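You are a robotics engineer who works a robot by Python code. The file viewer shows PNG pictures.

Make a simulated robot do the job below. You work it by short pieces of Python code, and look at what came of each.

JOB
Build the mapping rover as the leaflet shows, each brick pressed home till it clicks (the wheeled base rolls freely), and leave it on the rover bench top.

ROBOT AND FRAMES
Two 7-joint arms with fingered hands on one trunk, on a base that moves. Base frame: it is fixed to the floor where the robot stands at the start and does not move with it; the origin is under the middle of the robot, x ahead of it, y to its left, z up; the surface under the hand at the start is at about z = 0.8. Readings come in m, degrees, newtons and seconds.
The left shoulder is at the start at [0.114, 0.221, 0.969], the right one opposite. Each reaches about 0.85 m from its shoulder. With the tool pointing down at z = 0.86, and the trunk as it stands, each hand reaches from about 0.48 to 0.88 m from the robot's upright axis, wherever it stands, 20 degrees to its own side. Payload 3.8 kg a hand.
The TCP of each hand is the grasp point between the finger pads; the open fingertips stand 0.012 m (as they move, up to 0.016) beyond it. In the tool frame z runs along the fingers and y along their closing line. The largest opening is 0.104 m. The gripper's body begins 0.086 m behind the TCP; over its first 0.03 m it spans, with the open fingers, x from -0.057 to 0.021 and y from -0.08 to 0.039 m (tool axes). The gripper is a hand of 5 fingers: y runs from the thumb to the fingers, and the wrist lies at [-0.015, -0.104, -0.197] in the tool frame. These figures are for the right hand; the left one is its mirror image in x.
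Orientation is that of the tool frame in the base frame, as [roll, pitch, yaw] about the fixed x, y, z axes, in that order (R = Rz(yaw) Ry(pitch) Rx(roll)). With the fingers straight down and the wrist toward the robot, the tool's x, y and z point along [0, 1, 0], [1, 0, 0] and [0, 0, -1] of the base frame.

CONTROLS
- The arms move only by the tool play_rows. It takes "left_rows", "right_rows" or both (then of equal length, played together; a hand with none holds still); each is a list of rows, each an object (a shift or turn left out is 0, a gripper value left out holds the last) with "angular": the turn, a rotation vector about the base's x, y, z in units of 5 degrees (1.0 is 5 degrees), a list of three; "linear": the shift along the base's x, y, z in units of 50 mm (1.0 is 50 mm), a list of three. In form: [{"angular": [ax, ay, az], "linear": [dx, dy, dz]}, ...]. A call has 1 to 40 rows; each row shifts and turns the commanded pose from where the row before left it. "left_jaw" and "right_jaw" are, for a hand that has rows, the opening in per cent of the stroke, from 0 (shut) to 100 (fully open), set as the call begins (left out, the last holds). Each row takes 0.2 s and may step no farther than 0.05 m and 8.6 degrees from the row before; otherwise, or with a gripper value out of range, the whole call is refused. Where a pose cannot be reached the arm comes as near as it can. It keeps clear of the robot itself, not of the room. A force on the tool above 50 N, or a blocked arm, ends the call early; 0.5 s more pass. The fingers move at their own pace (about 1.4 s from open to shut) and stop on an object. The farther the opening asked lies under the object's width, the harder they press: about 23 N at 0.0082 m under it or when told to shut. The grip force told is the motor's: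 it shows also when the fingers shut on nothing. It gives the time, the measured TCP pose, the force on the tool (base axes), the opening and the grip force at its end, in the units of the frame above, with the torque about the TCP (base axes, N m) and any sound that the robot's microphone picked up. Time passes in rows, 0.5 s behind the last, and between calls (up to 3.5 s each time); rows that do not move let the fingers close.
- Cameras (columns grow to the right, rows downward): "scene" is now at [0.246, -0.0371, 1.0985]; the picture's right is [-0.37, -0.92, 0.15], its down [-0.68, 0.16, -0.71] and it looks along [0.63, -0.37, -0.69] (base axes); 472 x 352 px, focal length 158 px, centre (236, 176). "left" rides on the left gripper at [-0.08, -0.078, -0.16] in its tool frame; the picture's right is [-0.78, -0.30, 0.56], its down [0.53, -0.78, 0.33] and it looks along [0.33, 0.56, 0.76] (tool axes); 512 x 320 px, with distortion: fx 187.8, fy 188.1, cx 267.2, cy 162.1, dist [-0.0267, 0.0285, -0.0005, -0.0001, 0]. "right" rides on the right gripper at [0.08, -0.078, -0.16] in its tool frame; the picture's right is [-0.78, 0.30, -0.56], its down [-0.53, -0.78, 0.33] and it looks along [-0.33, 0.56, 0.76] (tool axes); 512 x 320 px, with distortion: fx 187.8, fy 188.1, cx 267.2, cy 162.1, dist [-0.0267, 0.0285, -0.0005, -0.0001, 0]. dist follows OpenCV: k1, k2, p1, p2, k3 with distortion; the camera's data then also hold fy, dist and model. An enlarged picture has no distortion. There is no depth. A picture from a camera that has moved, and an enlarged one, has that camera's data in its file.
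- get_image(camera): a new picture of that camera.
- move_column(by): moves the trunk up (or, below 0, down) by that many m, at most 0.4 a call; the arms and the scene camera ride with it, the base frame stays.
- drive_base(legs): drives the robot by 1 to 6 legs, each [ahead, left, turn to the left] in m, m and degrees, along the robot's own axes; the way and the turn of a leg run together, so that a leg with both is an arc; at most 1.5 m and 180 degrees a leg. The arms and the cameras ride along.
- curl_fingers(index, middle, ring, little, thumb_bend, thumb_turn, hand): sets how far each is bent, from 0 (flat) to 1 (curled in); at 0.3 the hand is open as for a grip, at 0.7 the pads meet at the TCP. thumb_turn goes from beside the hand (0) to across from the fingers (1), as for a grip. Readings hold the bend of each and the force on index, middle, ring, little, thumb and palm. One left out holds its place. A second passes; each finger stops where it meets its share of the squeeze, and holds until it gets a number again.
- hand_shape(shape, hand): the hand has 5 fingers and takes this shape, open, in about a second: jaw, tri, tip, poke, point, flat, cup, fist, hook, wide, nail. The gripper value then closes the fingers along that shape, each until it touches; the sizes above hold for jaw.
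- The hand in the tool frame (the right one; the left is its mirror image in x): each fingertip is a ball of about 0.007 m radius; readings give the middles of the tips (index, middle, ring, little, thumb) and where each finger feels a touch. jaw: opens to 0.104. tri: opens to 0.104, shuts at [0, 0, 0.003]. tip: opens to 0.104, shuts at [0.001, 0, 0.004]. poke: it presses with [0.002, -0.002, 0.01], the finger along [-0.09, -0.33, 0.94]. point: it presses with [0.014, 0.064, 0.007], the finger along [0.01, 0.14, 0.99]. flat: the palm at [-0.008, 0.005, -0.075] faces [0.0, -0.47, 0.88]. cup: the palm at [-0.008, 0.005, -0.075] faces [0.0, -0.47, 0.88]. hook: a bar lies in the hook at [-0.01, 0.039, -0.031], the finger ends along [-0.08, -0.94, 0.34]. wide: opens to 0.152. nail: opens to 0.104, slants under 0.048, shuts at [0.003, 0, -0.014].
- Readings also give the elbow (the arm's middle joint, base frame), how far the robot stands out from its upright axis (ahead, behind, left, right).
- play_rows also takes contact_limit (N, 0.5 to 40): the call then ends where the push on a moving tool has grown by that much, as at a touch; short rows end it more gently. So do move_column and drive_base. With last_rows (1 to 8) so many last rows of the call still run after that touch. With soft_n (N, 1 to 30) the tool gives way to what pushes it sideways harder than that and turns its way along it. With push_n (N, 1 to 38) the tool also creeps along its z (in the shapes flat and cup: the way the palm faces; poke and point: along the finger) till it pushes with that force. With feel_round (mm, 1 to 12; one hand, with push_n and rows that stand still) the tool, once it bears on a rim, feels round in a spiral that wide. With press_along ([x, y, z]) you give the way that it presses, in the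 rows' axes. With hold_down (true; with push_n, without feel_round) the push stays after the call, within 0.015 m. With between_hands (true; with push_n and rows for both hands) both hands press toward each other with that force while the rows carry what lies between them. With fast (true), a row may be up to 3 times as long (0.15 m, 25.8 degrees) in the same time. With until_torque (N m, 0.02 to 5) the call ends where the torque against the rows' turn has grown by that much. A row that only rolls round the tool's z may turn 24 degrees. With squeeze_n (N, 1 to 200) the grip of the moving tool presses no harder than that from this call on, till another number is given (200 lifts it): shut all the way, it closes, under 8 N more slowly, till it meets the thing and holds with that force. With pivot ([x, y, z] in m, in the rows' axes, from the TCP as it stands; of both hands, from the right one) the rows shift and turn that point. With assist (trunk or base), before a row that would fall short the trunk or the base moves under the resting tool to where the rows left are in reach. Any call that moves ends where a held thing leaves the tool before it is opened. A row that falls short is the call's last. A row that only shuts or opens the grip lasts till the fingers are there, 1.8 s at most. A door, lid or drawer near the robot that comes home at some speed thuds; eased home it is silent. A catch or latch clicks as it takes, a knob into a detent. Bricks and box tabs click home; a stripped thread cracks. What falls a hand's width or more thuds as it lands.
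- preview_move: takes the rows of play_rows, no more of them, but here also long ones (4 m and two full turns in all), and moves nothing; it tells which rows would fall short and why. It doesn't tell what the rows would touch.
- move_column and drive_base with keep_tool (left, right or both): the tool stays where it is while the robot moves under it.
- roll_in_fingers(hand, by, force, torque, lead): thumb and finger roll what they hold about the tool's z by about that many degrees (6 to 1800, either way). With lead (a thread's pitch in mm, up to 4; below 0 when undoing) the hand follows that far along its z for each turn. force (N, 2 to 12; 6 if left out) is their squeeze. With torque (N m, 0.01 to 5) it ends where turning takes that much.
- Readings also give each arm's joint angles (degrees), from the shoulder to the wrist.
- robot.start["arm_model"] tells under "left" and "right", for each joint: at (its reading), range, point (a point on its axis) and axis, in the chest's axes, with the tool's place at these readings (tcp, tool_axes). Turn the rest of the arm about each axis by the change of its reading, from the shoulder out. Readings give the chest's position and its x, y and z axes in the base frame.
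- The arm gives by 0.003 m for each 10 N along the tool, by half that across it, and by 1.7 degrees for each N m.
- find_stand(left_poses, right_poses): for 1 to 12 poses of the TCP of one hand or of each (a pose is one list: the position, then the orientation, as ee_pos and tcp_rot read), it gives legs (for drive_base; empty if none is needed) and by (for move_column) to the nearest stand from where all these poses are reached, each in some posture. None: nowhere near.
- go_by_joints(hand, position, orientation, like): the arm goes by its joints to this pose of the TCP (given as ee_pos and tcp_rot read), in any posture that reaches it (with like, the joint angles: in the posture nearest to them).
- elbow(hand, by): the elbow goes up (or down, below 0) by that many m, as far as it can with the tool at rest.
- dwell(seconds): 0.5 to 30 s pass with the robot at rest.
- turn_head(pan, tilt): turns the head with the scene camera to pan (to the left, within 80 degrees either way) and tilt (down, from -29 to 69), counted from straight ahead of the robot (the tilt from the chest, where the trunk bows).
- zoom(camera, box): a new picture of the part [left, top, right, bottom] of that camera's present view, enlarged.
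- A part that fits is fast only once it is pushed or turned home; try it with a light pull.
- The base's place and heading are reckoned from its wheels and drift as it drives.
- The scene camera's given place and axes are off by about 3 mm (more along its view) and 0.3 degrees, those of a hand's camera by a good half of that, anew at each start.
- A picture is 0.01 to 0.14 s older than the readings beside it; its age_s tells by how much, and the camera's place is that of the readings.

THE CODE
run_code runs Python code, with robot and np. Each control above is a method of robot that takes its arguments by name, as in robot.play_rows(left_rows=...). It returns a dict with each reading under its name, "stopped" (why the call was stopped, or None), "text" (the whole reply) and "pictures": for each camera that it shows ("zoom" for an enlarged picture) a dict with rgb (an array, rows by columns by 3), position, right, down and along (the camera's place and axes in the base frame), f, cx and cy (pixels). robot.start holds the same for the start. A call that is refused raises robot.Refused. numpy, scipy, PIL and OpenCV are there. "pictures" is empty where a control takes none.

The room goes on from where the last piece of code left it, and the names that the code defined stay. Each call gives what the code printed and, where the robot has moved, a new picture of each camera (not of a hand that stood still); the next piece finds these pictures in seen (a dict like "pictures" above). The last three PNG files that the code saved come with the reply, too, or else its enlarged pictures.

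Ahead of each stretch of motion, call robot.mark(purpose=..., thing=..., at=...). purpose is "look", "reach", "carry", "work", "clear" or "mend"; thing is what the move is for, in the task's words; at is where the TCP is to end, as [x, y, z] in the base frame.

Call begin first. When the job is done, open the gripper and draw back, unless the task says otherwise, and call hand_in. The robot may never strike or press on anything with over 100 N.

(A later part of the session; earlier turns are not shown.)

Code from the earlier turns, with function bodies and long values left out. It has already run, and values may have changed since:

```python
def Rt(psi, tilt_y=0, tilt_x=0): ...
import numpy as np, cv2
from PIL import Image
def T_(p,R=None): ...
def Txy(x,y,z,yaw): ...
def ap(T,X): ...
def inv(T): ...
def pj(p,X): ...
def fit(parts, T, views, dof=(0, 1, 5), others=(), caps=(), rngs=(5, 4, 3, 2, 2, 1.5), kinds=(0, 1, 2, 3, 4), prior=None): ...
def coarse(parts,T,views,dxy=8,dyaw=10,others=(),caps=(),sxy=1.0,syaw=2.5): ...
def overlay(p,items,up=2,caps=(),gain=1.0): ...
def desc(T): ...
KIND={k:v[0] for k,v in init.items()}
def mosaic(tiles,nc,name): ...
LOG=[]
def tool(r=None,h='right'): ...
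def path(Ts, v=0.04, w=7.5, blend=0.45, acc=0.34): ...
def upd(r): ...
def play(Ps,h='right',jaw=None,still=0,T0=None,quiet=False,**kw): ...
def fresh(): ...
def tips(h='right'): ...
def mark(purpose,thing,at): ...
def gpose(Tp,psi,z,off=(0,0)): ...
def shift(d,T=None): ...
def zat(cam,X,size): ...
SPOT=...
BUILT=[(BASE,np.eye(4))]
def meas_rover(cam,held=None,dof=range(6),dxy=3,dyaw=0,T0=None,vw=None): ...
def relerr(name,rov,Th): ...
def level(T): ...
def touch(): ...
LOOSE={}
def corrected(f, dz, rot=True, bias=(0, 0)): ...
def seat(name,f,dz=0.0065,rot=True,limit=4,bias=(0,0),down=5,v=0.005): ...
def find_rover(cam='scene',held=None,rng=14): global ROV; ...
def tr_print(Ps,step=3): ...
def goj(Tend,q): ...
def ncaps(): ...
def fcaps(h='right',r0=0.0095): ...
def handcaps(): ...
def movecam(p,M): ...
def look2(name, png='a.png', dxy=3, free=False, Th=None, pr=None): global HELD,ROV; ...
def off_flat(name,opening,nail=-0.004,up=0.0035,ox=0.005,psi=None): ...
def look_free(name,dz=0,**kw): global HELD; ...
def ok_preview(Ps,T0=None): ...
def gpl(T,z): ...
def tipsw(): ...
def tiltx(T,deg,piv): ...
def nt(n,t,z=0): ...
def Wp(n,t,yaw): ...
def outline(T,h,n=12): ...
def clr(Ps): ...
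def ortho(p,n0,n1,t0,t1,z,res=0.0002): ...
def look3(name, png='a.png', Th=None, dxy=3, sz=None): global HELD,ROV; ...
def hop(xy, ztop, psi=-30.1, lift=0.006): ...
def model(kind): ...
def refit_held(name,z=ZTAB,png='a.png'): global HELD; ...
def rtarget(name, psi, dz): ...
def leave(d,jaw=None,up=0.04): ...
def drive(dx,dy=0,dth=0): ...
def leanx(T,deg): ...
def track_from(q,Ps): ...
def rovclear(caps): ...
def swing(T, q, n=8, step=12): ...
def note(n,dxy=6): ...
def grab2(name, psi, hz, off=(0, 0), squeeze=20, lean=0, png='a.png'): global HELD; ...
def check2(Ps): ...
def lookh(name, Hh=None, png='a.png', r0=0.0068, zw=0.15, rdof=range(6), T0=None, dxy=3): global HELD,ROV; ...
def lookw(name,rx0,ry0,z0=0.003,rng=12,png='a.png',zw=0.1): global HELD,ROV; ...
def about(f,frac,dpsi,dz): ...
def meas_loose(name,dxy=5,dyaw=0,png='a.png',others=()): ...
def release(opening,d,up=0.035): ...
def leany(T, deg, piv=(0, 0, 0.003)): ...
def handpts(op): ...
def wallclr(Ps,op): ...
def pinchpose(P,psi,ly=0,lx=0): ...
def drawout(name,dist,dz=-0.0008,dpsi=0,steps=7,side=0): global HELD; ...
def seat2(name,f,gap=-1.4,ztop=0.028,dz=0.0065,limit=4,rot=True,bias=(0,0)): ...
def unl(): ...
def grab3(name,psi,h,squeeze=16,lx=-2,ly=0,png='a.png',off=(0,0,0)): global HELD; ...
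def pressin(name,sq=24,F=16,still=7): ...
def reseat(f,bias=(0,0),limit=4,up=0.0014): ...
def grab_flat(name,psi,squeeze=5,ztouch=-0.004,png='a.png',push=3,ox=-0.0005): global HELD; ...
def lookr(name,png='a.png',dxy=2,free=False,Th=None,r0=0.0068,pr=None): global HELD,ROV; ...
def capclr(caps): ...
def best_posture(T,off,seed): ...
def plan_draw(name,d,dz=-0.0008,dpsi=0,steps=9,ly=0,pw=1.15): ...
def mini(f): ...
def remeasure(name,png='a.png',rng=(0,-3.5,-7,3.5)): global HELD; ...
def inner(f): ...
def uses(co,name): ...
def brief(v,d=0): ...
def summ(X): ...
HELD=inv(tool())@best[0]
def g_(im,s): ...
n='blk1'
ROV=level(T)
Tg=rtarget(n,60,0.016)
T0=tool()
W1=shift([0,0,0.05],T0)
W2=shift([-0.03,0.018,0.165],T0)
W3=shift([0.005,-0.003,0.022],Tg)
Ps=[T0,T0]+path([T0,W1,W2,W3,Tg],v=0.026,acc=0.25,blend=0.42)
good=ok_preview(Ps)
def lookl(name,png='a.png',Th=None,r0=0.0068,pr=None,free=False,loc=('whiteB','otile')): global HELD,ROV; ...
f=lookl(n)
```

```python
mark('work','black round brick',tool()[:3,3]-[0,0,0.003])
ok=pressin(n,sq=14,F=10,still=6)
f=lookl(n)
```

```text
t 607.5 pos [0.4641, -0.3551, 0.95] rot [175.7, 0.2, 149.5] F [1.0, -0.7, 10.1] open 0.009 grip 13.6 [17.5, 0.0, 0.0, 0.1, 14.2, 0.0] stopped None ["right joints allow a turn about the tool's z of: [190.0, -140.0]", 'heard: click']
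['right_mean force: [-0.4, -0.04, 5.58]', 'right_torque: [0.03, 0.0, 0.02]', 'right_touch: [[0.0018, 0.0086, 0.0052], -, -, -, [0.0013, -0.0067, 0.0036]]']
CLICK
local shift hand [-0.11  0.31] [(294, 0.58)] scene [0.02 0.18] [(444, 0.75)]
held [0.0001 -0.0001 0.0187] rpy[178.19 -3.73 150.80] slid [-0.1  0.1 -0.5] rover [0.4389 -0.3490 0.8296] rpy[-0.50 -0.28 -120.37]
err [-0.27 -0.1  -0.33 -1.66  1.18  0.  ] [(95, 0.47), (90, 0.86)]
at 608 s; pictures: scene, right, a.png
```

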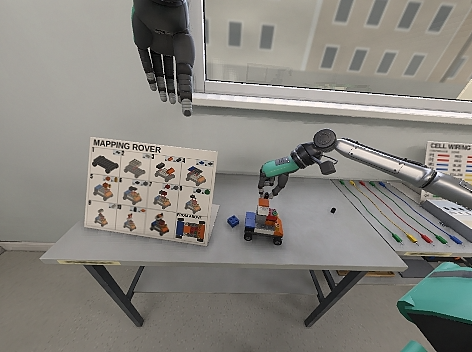

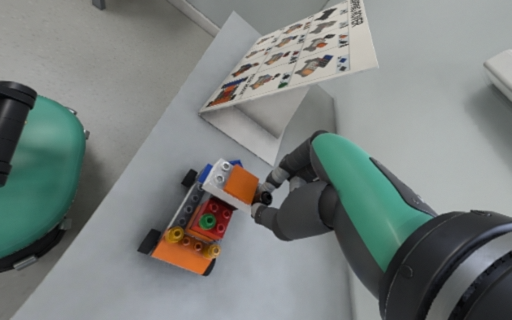

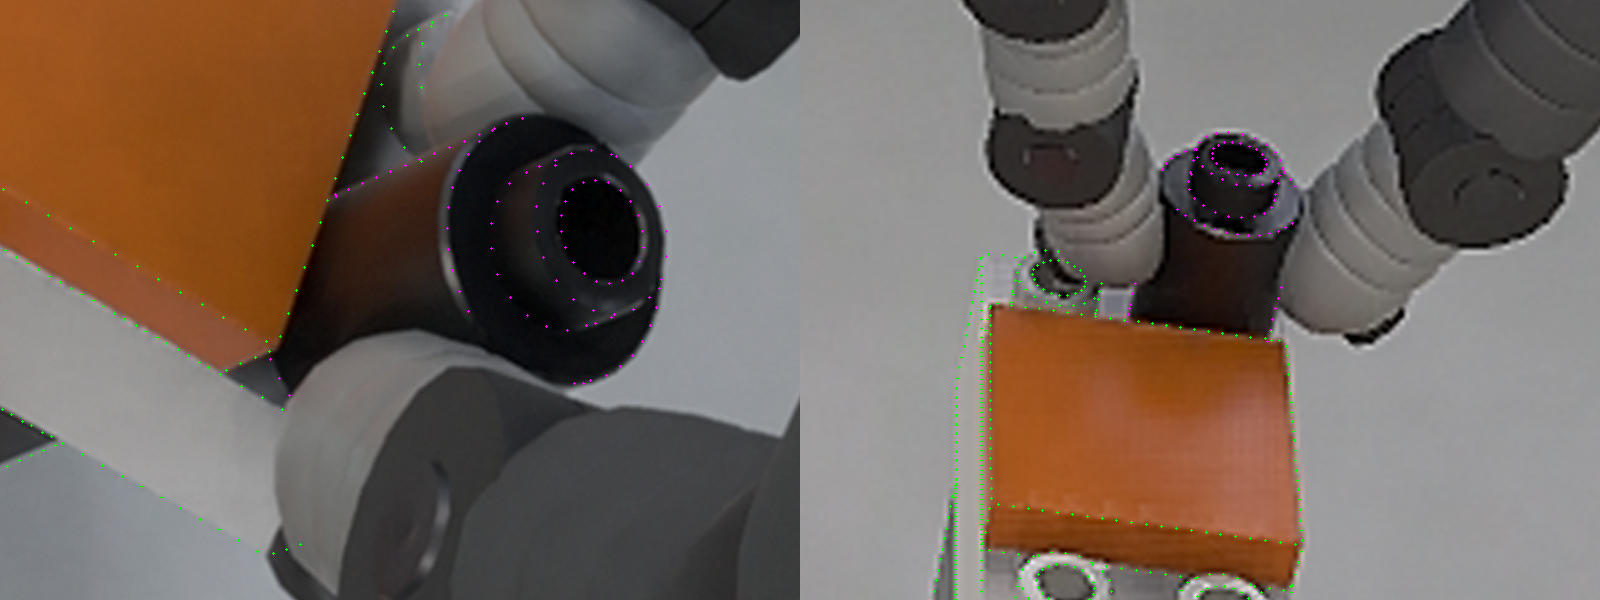

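```python
BUILT.append((KIND[n],SPOT[n]))
n='blk2'; k=KIND[n]; caps=fcaps()
p=zat('scene',LOOSE[n][:3,3]+[0,0,0.01],0.12)
T0_=LOOSE[n].copy(); T0_[2,3]=0.7985
T1=coarse(k,T0_,[p],8,0,(),caps)[0]
T1,i1,_=fit(k,T1,[p],dof=(0,1),caps=caps); print(desc(LOOSE[n]),desc(T1),i1)
Image.fromarray(overlay(p,[(k,T1)],2,caps,1.2)).save('a.png')
LOOSE[n]=Txy(T1[0,3],T1[1,3],0.7975,0)
G2=leanx(gpose(LOOSE[n],15,0.7975+0.0195,(-0.0006,0.001)),-3.5)
Hh=shift([0,0,0.02],G2)
T0=tool()
Ps=path([T0,shift([0,0,0.035],T0),T_([0.445,-0.48,0.985],Rt(42)),shift([0.003,0.015,0.06],Hh),Hh],v=0.034,acc=0.25,blend=0.42)
print(ok_preview(Ps+[G2])); check2(Ps+[G2]); tr_print(Ps)
```

```text
[0.4169 -0.6872 0.7980] rpy[0.00 0.00 0.00] [0.4196 -0.6891 0.7985] rpy[0.00 0.00 0.00] [(134, 0.87)]
True
rows 17 leaflet 0.134 wall 0.224 elbow z>=1.11 joint margin 25 ik err 0.0000 end q [ 78.  96. -91.  71. 139. -44. -65.]
arm over rover 0.150 elbow end [ 0.05 -0.57  1.12]
   [ 0.4641 -0.3551  0.9581] [ 83.  86. -67. 109. 117. -63. -42.] [ 0.1037 -0.5636  1.1147] 0.141
   [ 0.4558 -0.4096  0.985 ] [ 85.  91. -66. 106. 117. -67. -39.] [ 0.0787 -0.5669  1.1243] 0.192
   [ 0.4427 -0.5042  0.9707] [ 84.  99. -68. 100. 117. -65. -40.] [ 0.0408 -0.5675  1.1337] 0.283
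   [ 0.4325 -0.5934  0.9337] [ 81. 103. -74.  91. 120. -58. -45.] [ 0.0223 -0.5659  1.1376] 0.374
   [ 0.4232 -0.6748  0.8828] [ 80. 101. -82.  78. 128. -50. -53.] [ 0.0298 -0.5669  1.1315] 0.446
   [ 0.4206 -0.6894  0.837 ] [ 79.  98. -88.  73. 136. -46. -61.] [ 0.0443 -0.568   1.1228] 0.446
at 608 s; pictures: scene, a.png
```

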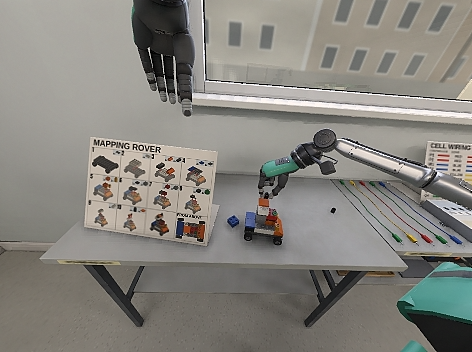

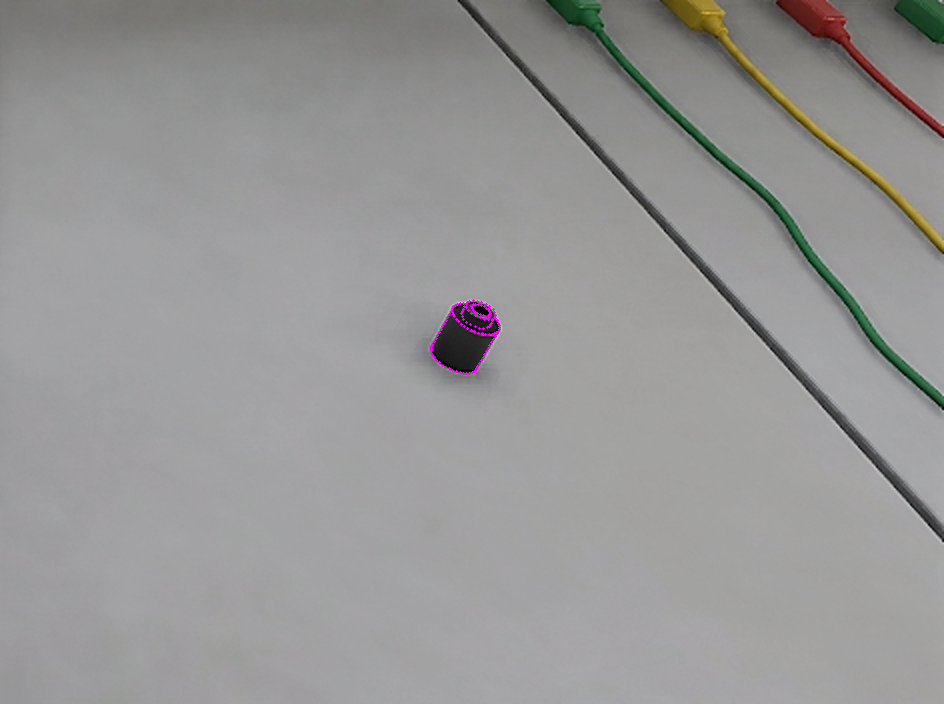

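```python
mark('clear','black round brick',shift([0,0,0.04])[:3,3])
unl()
T0=tool()
Ps=path([T0,shift([0,0,0.044],T0),T_([0.445,-0.48,0.99],Rt(42)),shift([0.003,0.015,0.06],Hh),Hh],v=0.034,acc=0.22,blend=0.4)
rel=[np.round((P_[:3,3]-T0[:3,3])*1e3,1) for P_ in Ps[:5]]; print(rel)
if all(np.hypot(a[0],a[1])<3 or a[2]>26 for a in rel):
    mark('reach','black round brick',Hh[:3,3])
    r=play([T0,T0]+Ps,jaw=29)
    T=meas_loose(n,dxy=6); print(tips()[[0,4]])
    T,vw,caps=find_rover()
```

```text
t 608.3 pos [0.463, -0.3546, 0.9493] rot [175.9, 0.0, 149.7] F [0.6, 0.5, 1.8] open 0.009 grip 14.1 [13.6, 0.0, 0.1, 0.1, 13.5, 0.1] stopped None ["right joints allow a turn about the tool's z of: [190.0, -140.0]"]
[array([0. , 0. , 7.1]), array([ 0. ,  0. , 21.3]), array([-1.4, -9.5, 38.1]), array([ -5.3, -37. ,  42.7]), array([ -9.9, -68.9,  42.2])]
t 613.3 pos [0.4202, -0.6889, 0.8365] rot [176.5, -0.3, 105.1] F [-0.8, -0.2, 0.1] open 0.0303 grip 0.0 [0.0, 0.0, 0.0, 0.0, 0.1, 0.0] stopped None ["right joints allow a turn about the tool's z of: [20.0, -50.0]"]
fit [0.4161 -0.6881 0.7980] rpy[0.00 0.00 0.00] [(114, 0.62)] moved [-3.6  1.   0.5] in tool [0.0017 -0.0061 0.0382] rpy[178.80 -3.30 105.13]
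[[ 0.0004  0.0222  0.0046]
 [-0.0001 -0.0226  0.0029]]
rover scene [0.4398 -0.3477 0.8306] rpy[-0.56 0.17 -120.21] [(2924, 0.79)] moved [-1.5  0.1  1.1]
at 613 s; pictures: scene, right, a.png
```

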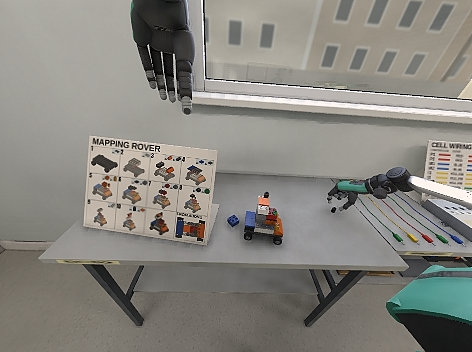

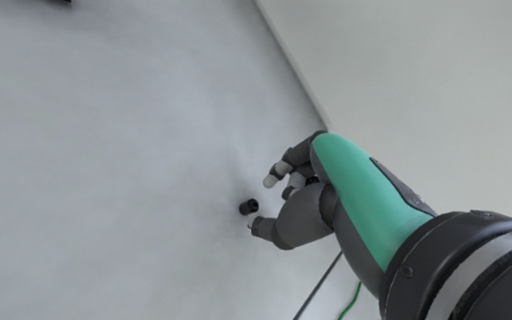

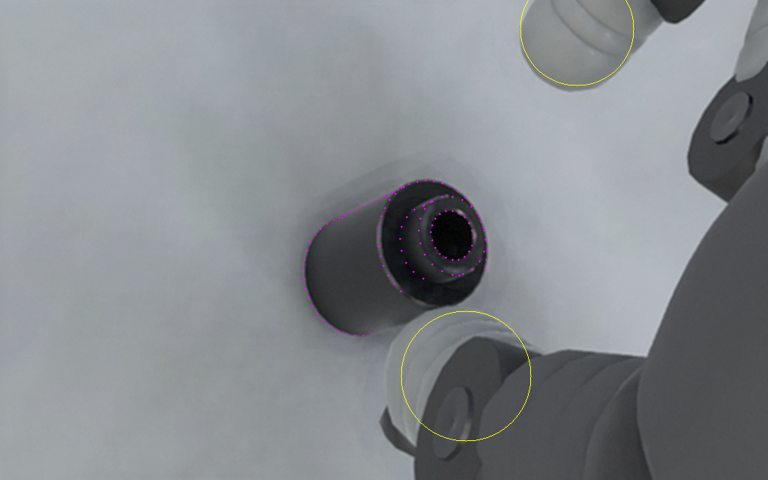

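```python
ROV=level(T); ROV[2,3]=0.8297
caps=fcaps(); p=zat('right',LOOSE[n][:3,3]+[0,0,0.01],0.05)
T1,i1,ob=fit(k,Txy(*LOOSE[n][:2,3],0.7974,0),[p],dof=(0,1),caps=caps); LOOSE[n]=T1; print(desc(T1),i1)
grab2(n,15,0.0195,off=(0.0005,-0.0008),squeeze=14,lean=-3)
```

```text
[0.4164 -0.6883 0.7974] rpy[0.00 0.00 0.00] [(114, 0.68)]
t 614.6 pos [0.4169, -0.69, 0.8167] rot [176.8, 0.1, 105.3] F [0.0, 0.3, -1.0] open 0.0303 grip 0.0 [0.0, 0.0, 0.0, 0.0, 0.0, 0.0] stopped None ["right joints allow a turn about the tool's z of: [20.0, -50.0]"]
off by [0.3 1.4 0.2]
t 615.5 pos [0.4174, -0.6898, 0.8174] rot [176.8, 0.1, 105.3] F [-0.1, -0.1, 0.4] open 0.0108 grip 4.7 [1.2, 0.0, 0.0, 0.0, 1.2, 0.1] stopped None ["right joints allow a turn about the tool's z of: [20.0, -50.0]"]
['right_torque: [-0.01, -0.02, 0.01]', 'right_touch: [[-0.0003, 0.009, 0.0046], -, -, -, [0.0002, -0.0066, 0.0041]]']
[[ 0.0006  0.0149  0.0041]
 [-0.0093 -0.0034 -0.0469]
 [ 0.0002 -0.0125  0.0037]]
in tool [-0.0004 0.0007 0.0201] rpy[179.12 -3.16 105.32] [(90, 0.69)]
at 615 s; pictures: scene, right, a.png
```

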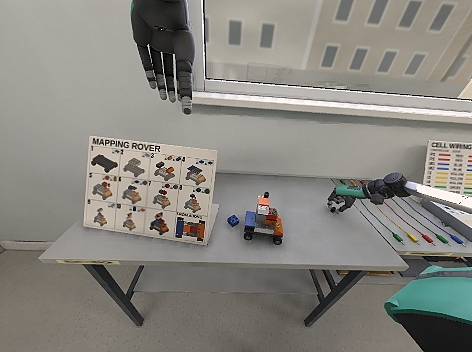

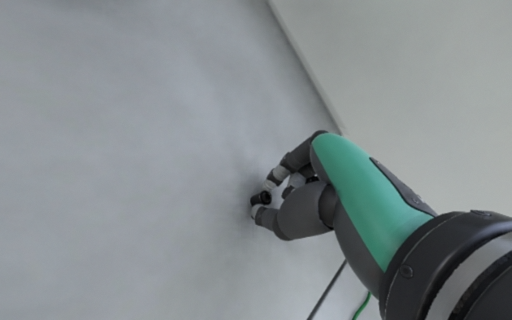

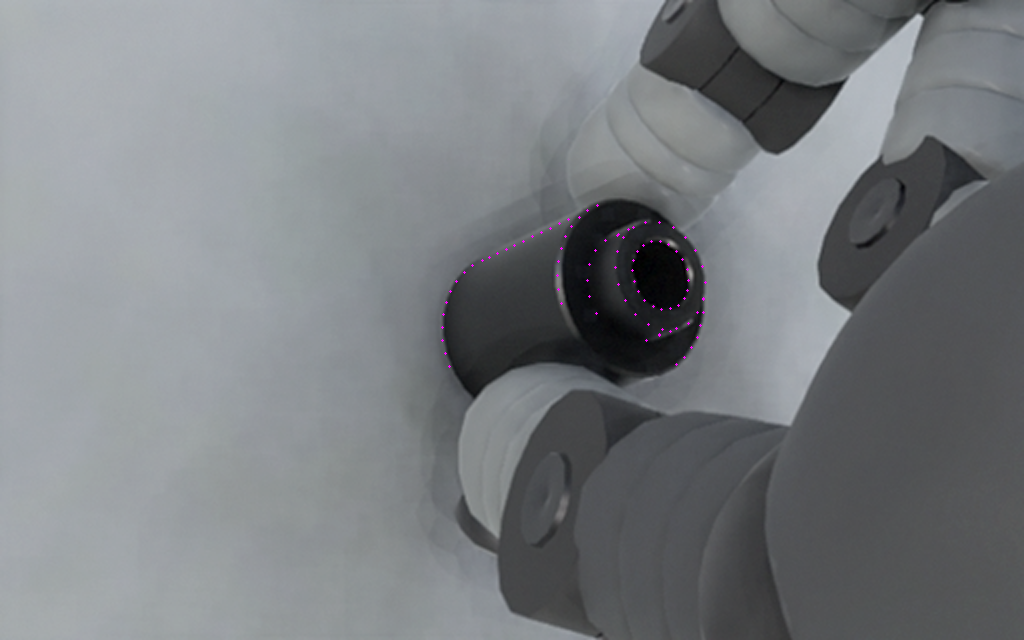

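```python
T0=tool()
Tg=rtarget(n,60,0.016); print(desc(Tg),desc(SPOT[n]))
W1=shift([0,0,0.055],T0); W2=T_([0.41,-0.50,0.99],Rt(45)); W3=shift([0,0,0.026],Tg)
Ps=[T0,T0]+path([T0,W1,W2,W3,Tg],v=0.03,acc=0.25,blend=0.42)
good=ok_preview(Ps); check2(Ps)
print([np.round(ap(inv(ROV),ap(P_,HELD[:3,3]))*1e3).tolist() for P_ in Ps[-9:]])
if good:
    mark('carry','black round brick',Tg[:3,3])
    r=play(Ps); touch()
    f=lookl(n)
```

```text
[0.4218 -0.3302 0.9681] rpy[176.72 -0.01 150.00] [-0.0080 -0.0240 0.1024] rpy[0.00 0.00 0.00]
rows 21 leaflet 0.134 wall 0.226 elbow z>=1.12 joint margin 25 ik err 0.0000 end q [ 81.  91. -63. 119. 117. -62. -36.]
arm over rover 0.160 elbow end [ 0.08 -0.57  1.12]
[[141.0, 51.0, 130.0], [117.0, 38.0, 137.0], [92.0, 25.0, 141.0], [66.0, 12.0, 142.0], [40.0, -0.0, 143.0], [15.0, -13.0, 142.0], [-4.0, -22.0, 138.0], [-8.0, -24.0, 126.0], [-8.0, -24.0, 118.0]]
t 620.1 pos [0.4226, -0.3291, 0.9691] rot [176.9, -0.2, 149.5] F [-0.1, 0.1, -0.2] open 0.0124 grip 14.4 [12.9, 0.0, 0.0, 0.1, 12.9, 0.0] stopped None ["right joints allow a turn about the tool's z of: [180.0, -160.0]"]
['right_torque: [0.04, -0.02, -0.02]', 'right_touch: [[0.0, 0.0107, 0.0031], -, -, -, [0.0003, -0.0066, 0.0024]]']
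local shift hand [-0.24  0.31] [(197, 0.61)] scene [-0.01  0.23] [(373, 0.8)]
held [-0.0006 0.0018 0.0199] rpy[179.56 -3.16 105.32] slid [-0.2  1.  -0.2] rover [0.4394 -0.3487 0.8294] rpy[-0.54 -0.15 -120.21]
err [-3.05 -0.95 17.35 -0.07  0.1   0.  ] [(110, 0.64), (111, 0.87)]
at 620 s; pictures: scene, right, a.png
```

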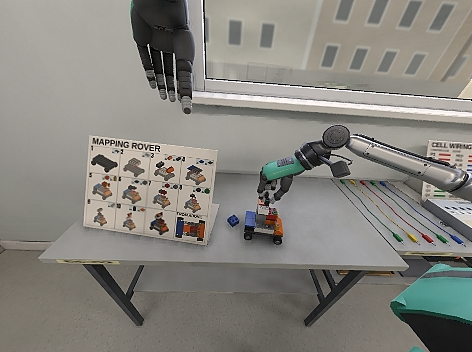

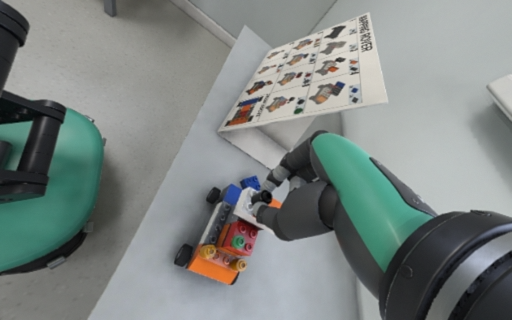

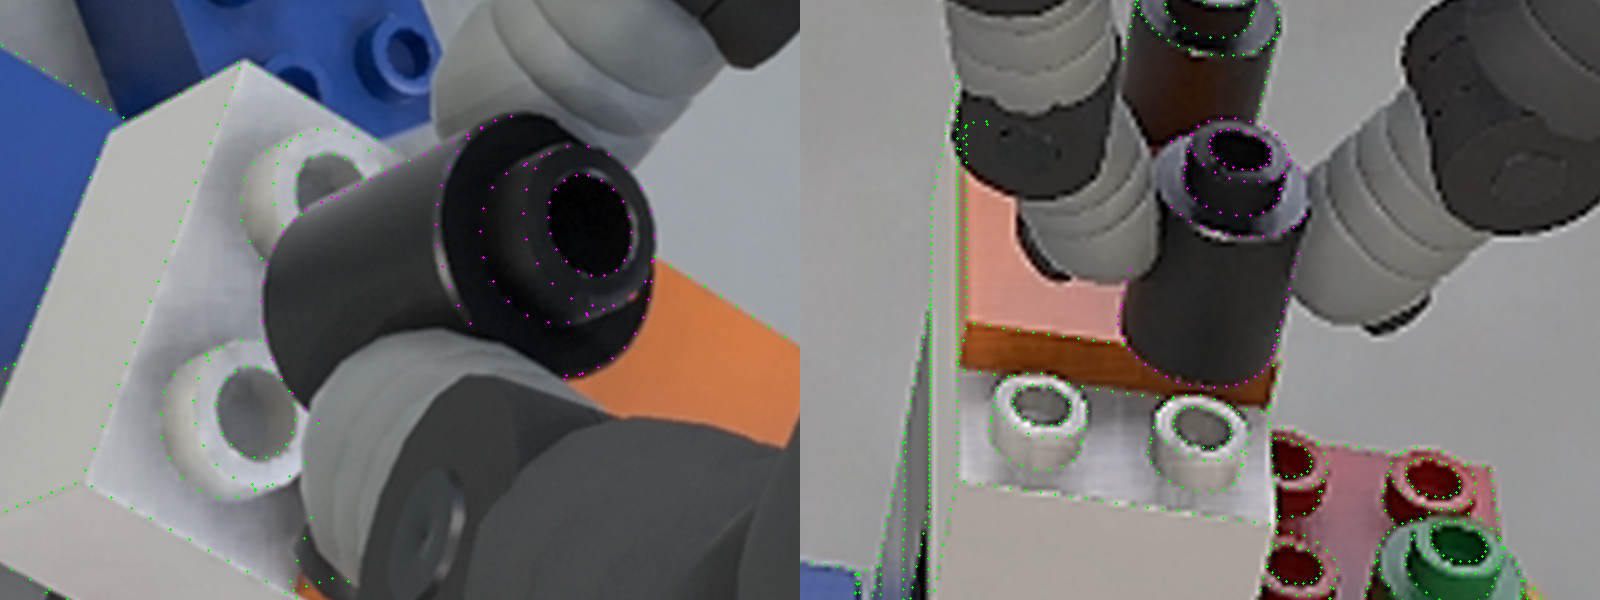

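```python
Hc=corrected(f,0.0085,[0,0,0],(0,-0.2))
mark('carry','black round brick',Hc[:3,3]-[0,0,0.0055])
r=play(path([tool(),Hc],v=0.004,acc=0.6))
f=lookl(n)
```

```text
t 621.2 pos [0.4202, -0.331, 0.9586] rot [176.9, -0.1, 149.5] F [0.3, 0.2, -0.4] open 0.0115 grip 13.8 [12.3, 0.0, 0.0, 0.0, 12.3, 0.0] stopped None ["right joints allow a turn about the tool's z of: [180.0, -160.0]"]
local shift hand [-0.25  0.44] [(130, 0.66)] scene [0.01 0.28] [(318, 0.74)]
held [-0.0005 0.0015 0.0202] rpy[179.77 -2.67 105.30] slid [ 0.1 -0.2  0.3] rover [0.4385 -0.3475 0.8278] rpy[-0.40 -0.26 -120.21]
err [ 0.8  -0.4   8.19 -0.18  0.72  0.  ] [(109, 0.7), (108, 0.86)]
at 621 s; pictures: scene, right, a.png
```

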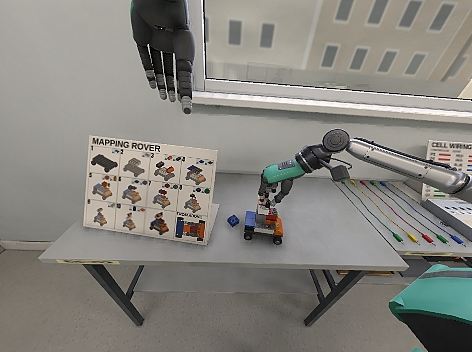

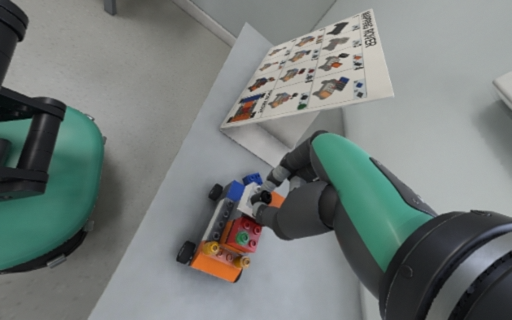

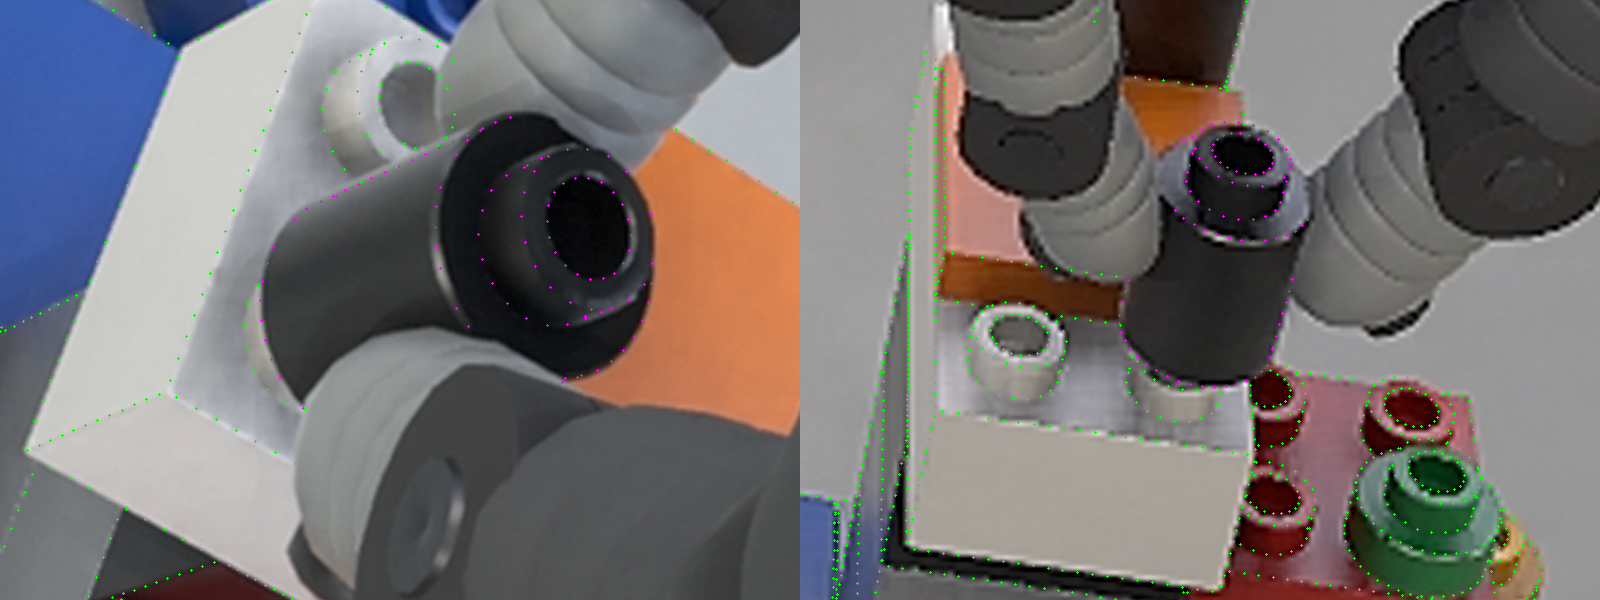

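```python
r=seat(n,f,dz=0.0068,rot=[0,0,0],limit=3,bias=(0.2,-0.15),down=5,v=0.003)
f=lookl(n)
```

```text
t 623.3 pos [0.4227, -0.3314, 0.9535] rot [176.9, -0.1, 149.5] F [1.1, 0.4, 0.4] open 0.0114 grip 14.3 [12.6, 0.1, 0.0, 0.0, 12.4, 0.0] stopped stopped in row 7 (right hand): the force on the tool changed by as much as was asked; the commanded pose now lies on the row's line, as far along as the tool got ["right joints allow a turn about the tool's z of: [180.0, -160.0]", "stopped in row 7 (right hand): the force on the tool changed by as much as was asked; the commanded pose now lies on the row's line, as far along as the tool got"]
['right_torque: [0.01, 0.0, -0.02]', 'right_touch: [[0.0, 0.0102, 0.0024], -, -, -, [0.0003, -0.0061, 0.0032]]']
local shift hand [-0.42  0.39] [(118, 0.63)] scene [0.15 0.32] [(293, 0.68)]
held [-0.0008 0.0017 0.0204] rpy[179.47 -2.61 105.25] slid [-0.2  0.2  0.2] rover [0.4404 -0.3480 0.8284] rpy[-0.45 -0.15 -120.15]
err [0.03 0.29 2.24 0.17 0.6  0.  ] [(109, 0.67), (108, 0.87)]
at 623 s; pictures: scene, right, a.png
```

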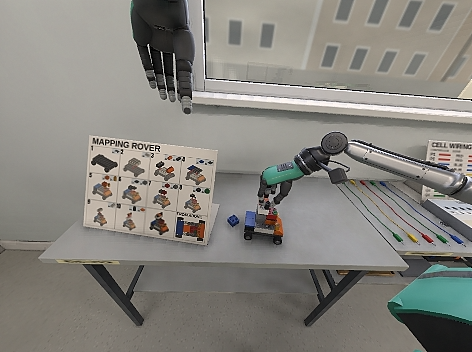

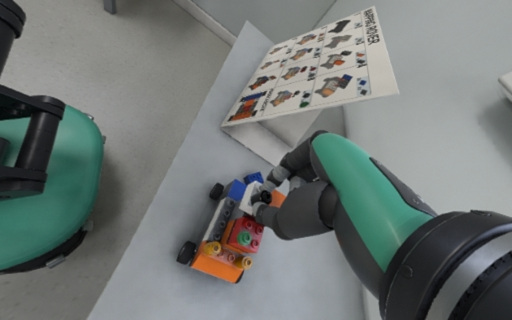

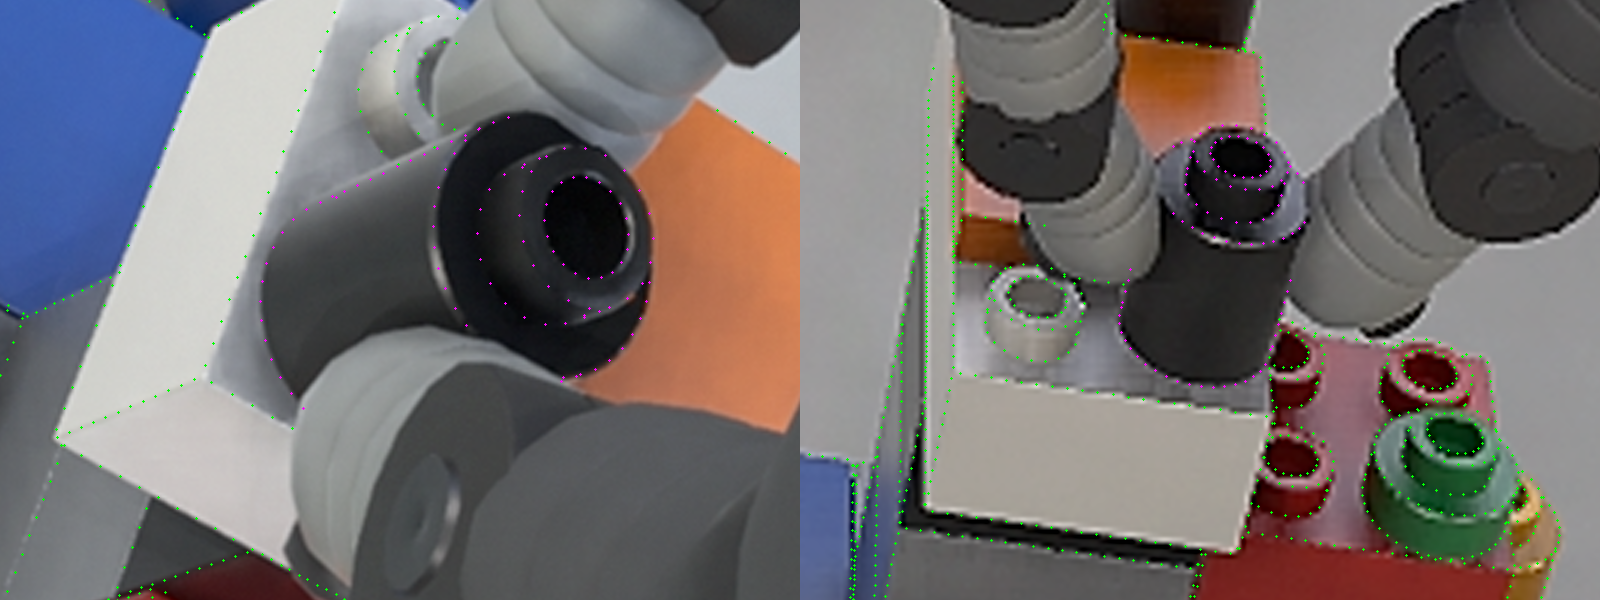

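```python
mark('work','black round brick',tool()[:3,3]-[0,0,0.003])
ok=pressin(n,sq=14,F=10,still=6)
f=lookl(n)
```

```text
t 624.6 pos [0.4217, -0.3307, 0.9507] rot [176.7, 0.2, 149.4] F [0.1, 0.0, 9.7] open 0.0115 grip 13.8 [13.7, 0.0, 0.0, 0.0, 13.6, 0.0] stopped None ["right joints allow a turn about the tool's z of: [190.0, -160.0]", 'heard: click']
['right_mean force: [0.01, 0.01, 6.01]', 'right_torque: [-0.02, -0.03, -0.01]', 'right_touch: [[-0.0001, 0.0102, 0.0027], -, -, -, [0.0004, -0.0068, 0.0034]]']
CLICK
local shift hand [-0.19  0.16] [(101, 0.66)] scene [0.1 0.2] [(254, 0.66)]
held [-0.0005 0.0016 0.0193] rpy[179.83 -3.28 105.33] slid [ 0.3 -0.1 -1.1] rover [0.4396 -0.3475 0.8295] rpy[-0.27 -0.13 -120.21]
err [-0.03  0.18 -0.42 -0.24  0.22  0.  ] [(110, 0.61), (89, 0.8)]
at 625 s; pictures: scene, right, a.png
```

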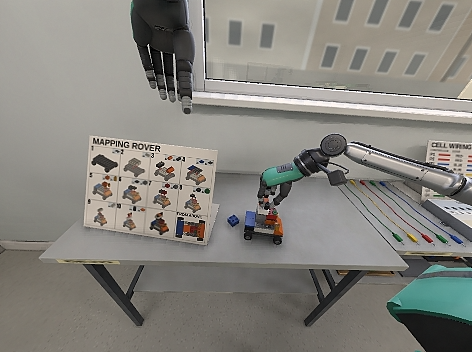

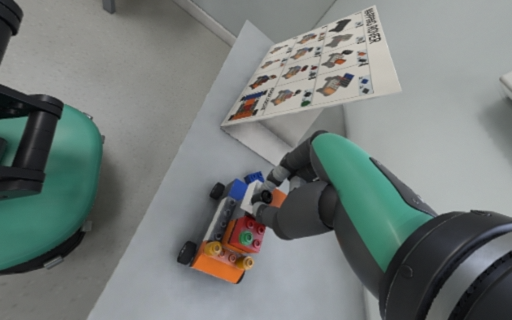

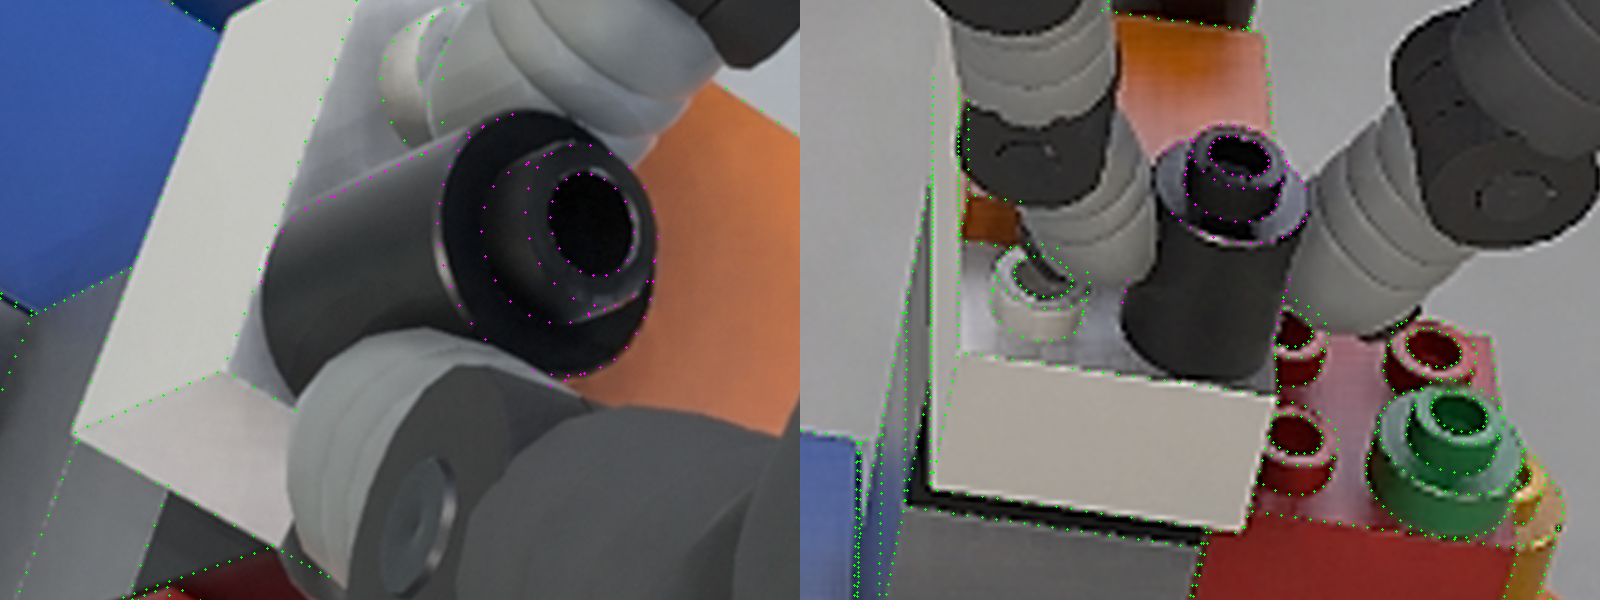

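```python
BUILT.append((KIND[n],SPOT[n]))
Te=T_([0.43,-0.52,1.04],Rt(25))
mark('clear','mapping rover',Te[:3,3])
unl()
T0=tool()
Ps=path([T0,shift([0,0,0.055],T0),Te],v=0.03,acc=0.22,blend=0.4)
rel=[np.round((P_[:3,3]-T0[:3,3])*1e3,1) for P_ in Ps[:5]]; print(rel)
good=ok_preview(Ps); check2(Ps)
if good and all(np.hypot(a[0],a[1])<3 or a[2]>26 for a in rel):
    r=play([T0,T0]+Ps,jaw=100)
    fresh(); T,vw,caps=find_rover(); ROV=T
    X_=ap(T,[0,0,0.05])
    ps_=zat('scene',X_,0.17); ph_=zat('right',X_,0.2)
    mosaic([g_(ps_['rgb'],2)[:700,:940],np.pad(g_(ph_['rgb'],2),((0,60),(0,0),(0,0)))[:700,42:982]],2,'a.png')
```

```text
t 625.4 pos [0.4224, -0.3309, 0.9514] rot [176.9, -0.1, 149.4] F [0.8, 0.2, 1.7] open 0.0114 grip 14.3 [13.0, 0.0, 0.0, 0.1, 12.8, 0.0] stopped None ["right joints allow a turn about the tool's z of: [180.0, -160.0]"]
[array([0. , 0. , 6.2]), array([ 0. ,  0. , 18.6]), array([ 0. , -0.7, 37. ]), array([  0.8, -18.9,  52.8]), array([  1.8, -45.5,  62. ])]
rows 12 leaflet 0.134 wall 0.271 elbow z>=1.12 joint margin 24 ik err 0.0000 end q [ 82. 101. -55. 102. 111. -72. -22.]
arm over rover 0.151 elbow end [ 0.03 -0.57  1.14]
t 630.5 pos [0.4304, -0.5198, 1.0381] rot [-180.0, 0.0, 115.4] F [0.2, -0.1, -1.0] open 0.104 grip 0.0 [0.0, 0.0, 0.1, 0.0, 0.0, 0.0] stopped None ["right joints allow a turn about the tool's z of: [90.0, -70.0]"]
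rover scene [0.4399 -0.3479 0.8306] rpy[-0.39 0.19 -120.15] [(2966, 0.81)] moved [0.2 0.5 1.1]
at 631 s; pictures: scene, right, a.png
```

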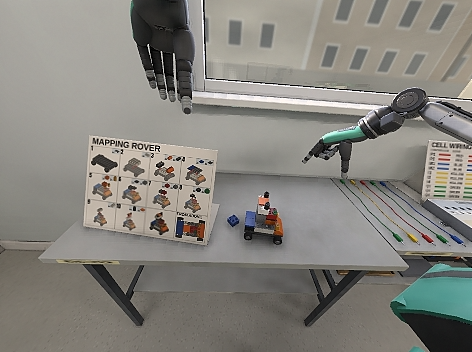

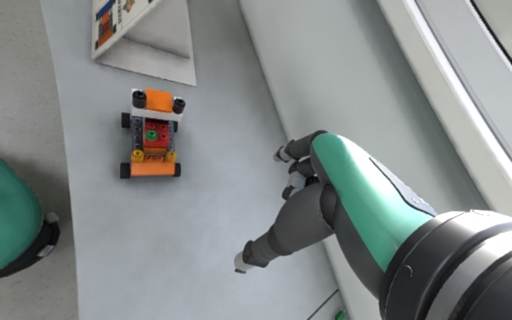

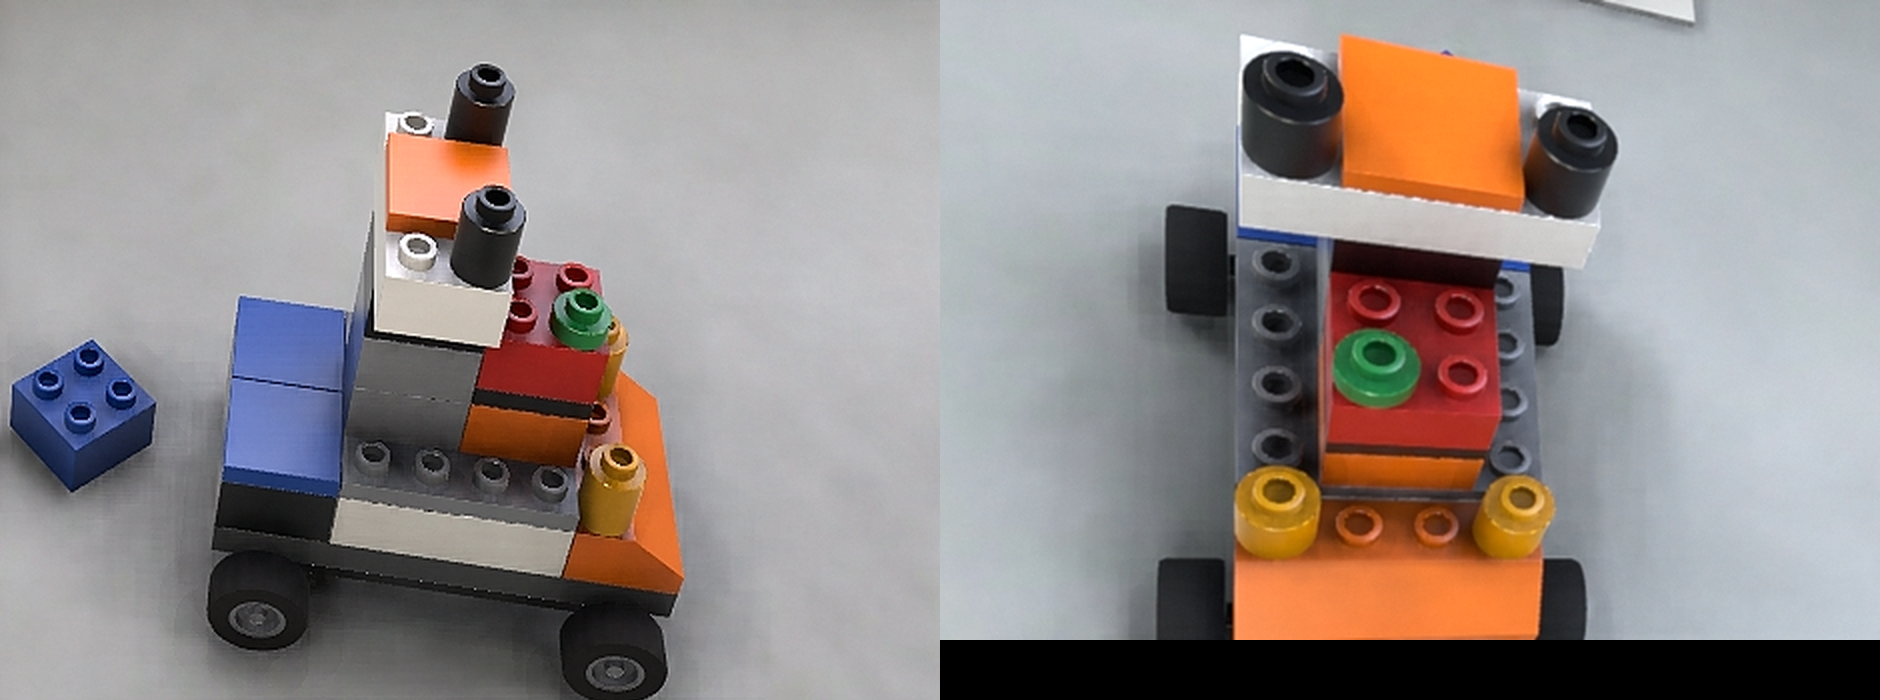

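```python
import re
ev=[(l['t'],re.findall(r'heard:[^\n]*',l['text'])) for l in LOG if 'heard' in l['text']]
print(len(ev),ev)
Ts,is_,vs_,cs=meas_rover('scene',None,dxy=2,T0=level(ROV))
Tr,ir,vw,_=meas_rover('right',None,dxy=3,T0=Ts)
for m in SPOT:
    km=KIND[m]; X_=ap(Tr,SPOT[m][:3,3]+[0,0,0.005])
    ph=zat('right',X_,0.1); ps=movecam(zat('scene',ap(Ts@inv(Tr),X_),0.09),Tr@inv(Ts))
    oth=[(a,Tr@b) for a,b in BUILT if not (a==km and np.allclose(b,SPOT[m]))]
    try:
        T2,i2,_=fit(km,Tr@SPOT[m],[ph,ps],dof=(0,1,2),others=oth,caps=(),prior=np.array([.02,.02,.02,0,0,0]),rngs=(3,2,1.5))
        print(m,np.round(relerr(m,Tr,T2)[:3],2),i2)
    except Exception as e: print(m,'hidden',e)
ims=[]
for box in ([88,146,152,200],[150,150,214,204]):
    z=robot.zoom(camera='scene',box=box)['pictures']['zoom']['rgb']
    ims.append(g_(z,2))
Image.fromarray(np.hstack(ims)).save('a.png')
z=robot.zoom(camera='scene',box=[84,176,214,250])['pictures']['zoom']['rgb']; Image.fromarray(g_(z,3)).save('b.png')
```

```text
20 [(41.9, ['heard: click']), (63.0, ['heard: click']), (79.0, ['heard: click']), (106.2, ['heard: click']), (134.6, ['heard: click']), (154.8, ['heard: click']), (255.3, ['heard: click']), (278.7, ['heard: click']), (325.9, ['heard: click']), (345.5, ['heard: click']), (367.5, ['heard: click']), (394.3, ['heard: click']), (412.4, ['heard: click']), (439.3, ['heard: click']), (494.3, ['heard: click']), (525.2, ['heard: click']), (553.5, ['heard: click']), (590.0, ['heard: click']), (607.5, ['heard: click']), (624.6, ['heard: click'])]
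whiteA [ 0.5   0.16 -0.18] [(14, 0.93)]
whiteC [-0.07 -0.06  0.05] [(119, 0.82), (114, 0.97)]
black24 [-0.   -2.07  2.29] [(72, 0.01), (485, 0.24)]
slope [0.07 0.06 0.11] [(340, 0.68), (188, 0.55)]
tile1 [-0.17  1.26 -1.11] [(11, 0.55), (115, 0.9)]
tile2 [ 0.04  0.37 -0.69] [(36, 0.97), (119, 0.83)]
plate [ 0.02 -0.05 -0.1 ] [(563, 0.71), (374, 0.81)]
yel1 [ 0.07 -0.15  0.17] [(142, 0.72), (53, 0.92)]
yel2 [-0.09 -0.2  -0.17] [(141, 0.66), (128, 0.93)]
orange [-0.18  0.03  0.37] [(120, 0.89), (68, 0.97)]
bplate [-0.39  0.05  0.07] [(75, 0.95), (52, 0.98)]
greyB [-0.08  0.15 -0.87] [(32, 0.69), (100, 0.6)]
greyA [-0.08  0.02  0.38] [(35, 0.57), (121, 0.75)]
red [ 0.08 -0.03 -0.06] [(329, 0.74), (208, 0.86)]
green [ 0.15 -0.13 -0.01] [(126, 0.59), (118, 0.92)]
black22 [-0.01  0.1   0.23] [(50, 0.72), (90, 0.9)]
whiteB [-0.11 -0.04  0.1 ] [(226, 0.73), (279, 0.84)]
otile [-0.02  0.06  0.05] [(133, 0.68), (104, 0.95)]
blk1 [ 0.07  0.18 -0.1 ] [(136, 0.66), (116, 0.9)]
blk2 [0.07 0.06 0.04] [(139, 0.68), (134, 0.9)]
at 631 s; pictures: a.png, b.png
```

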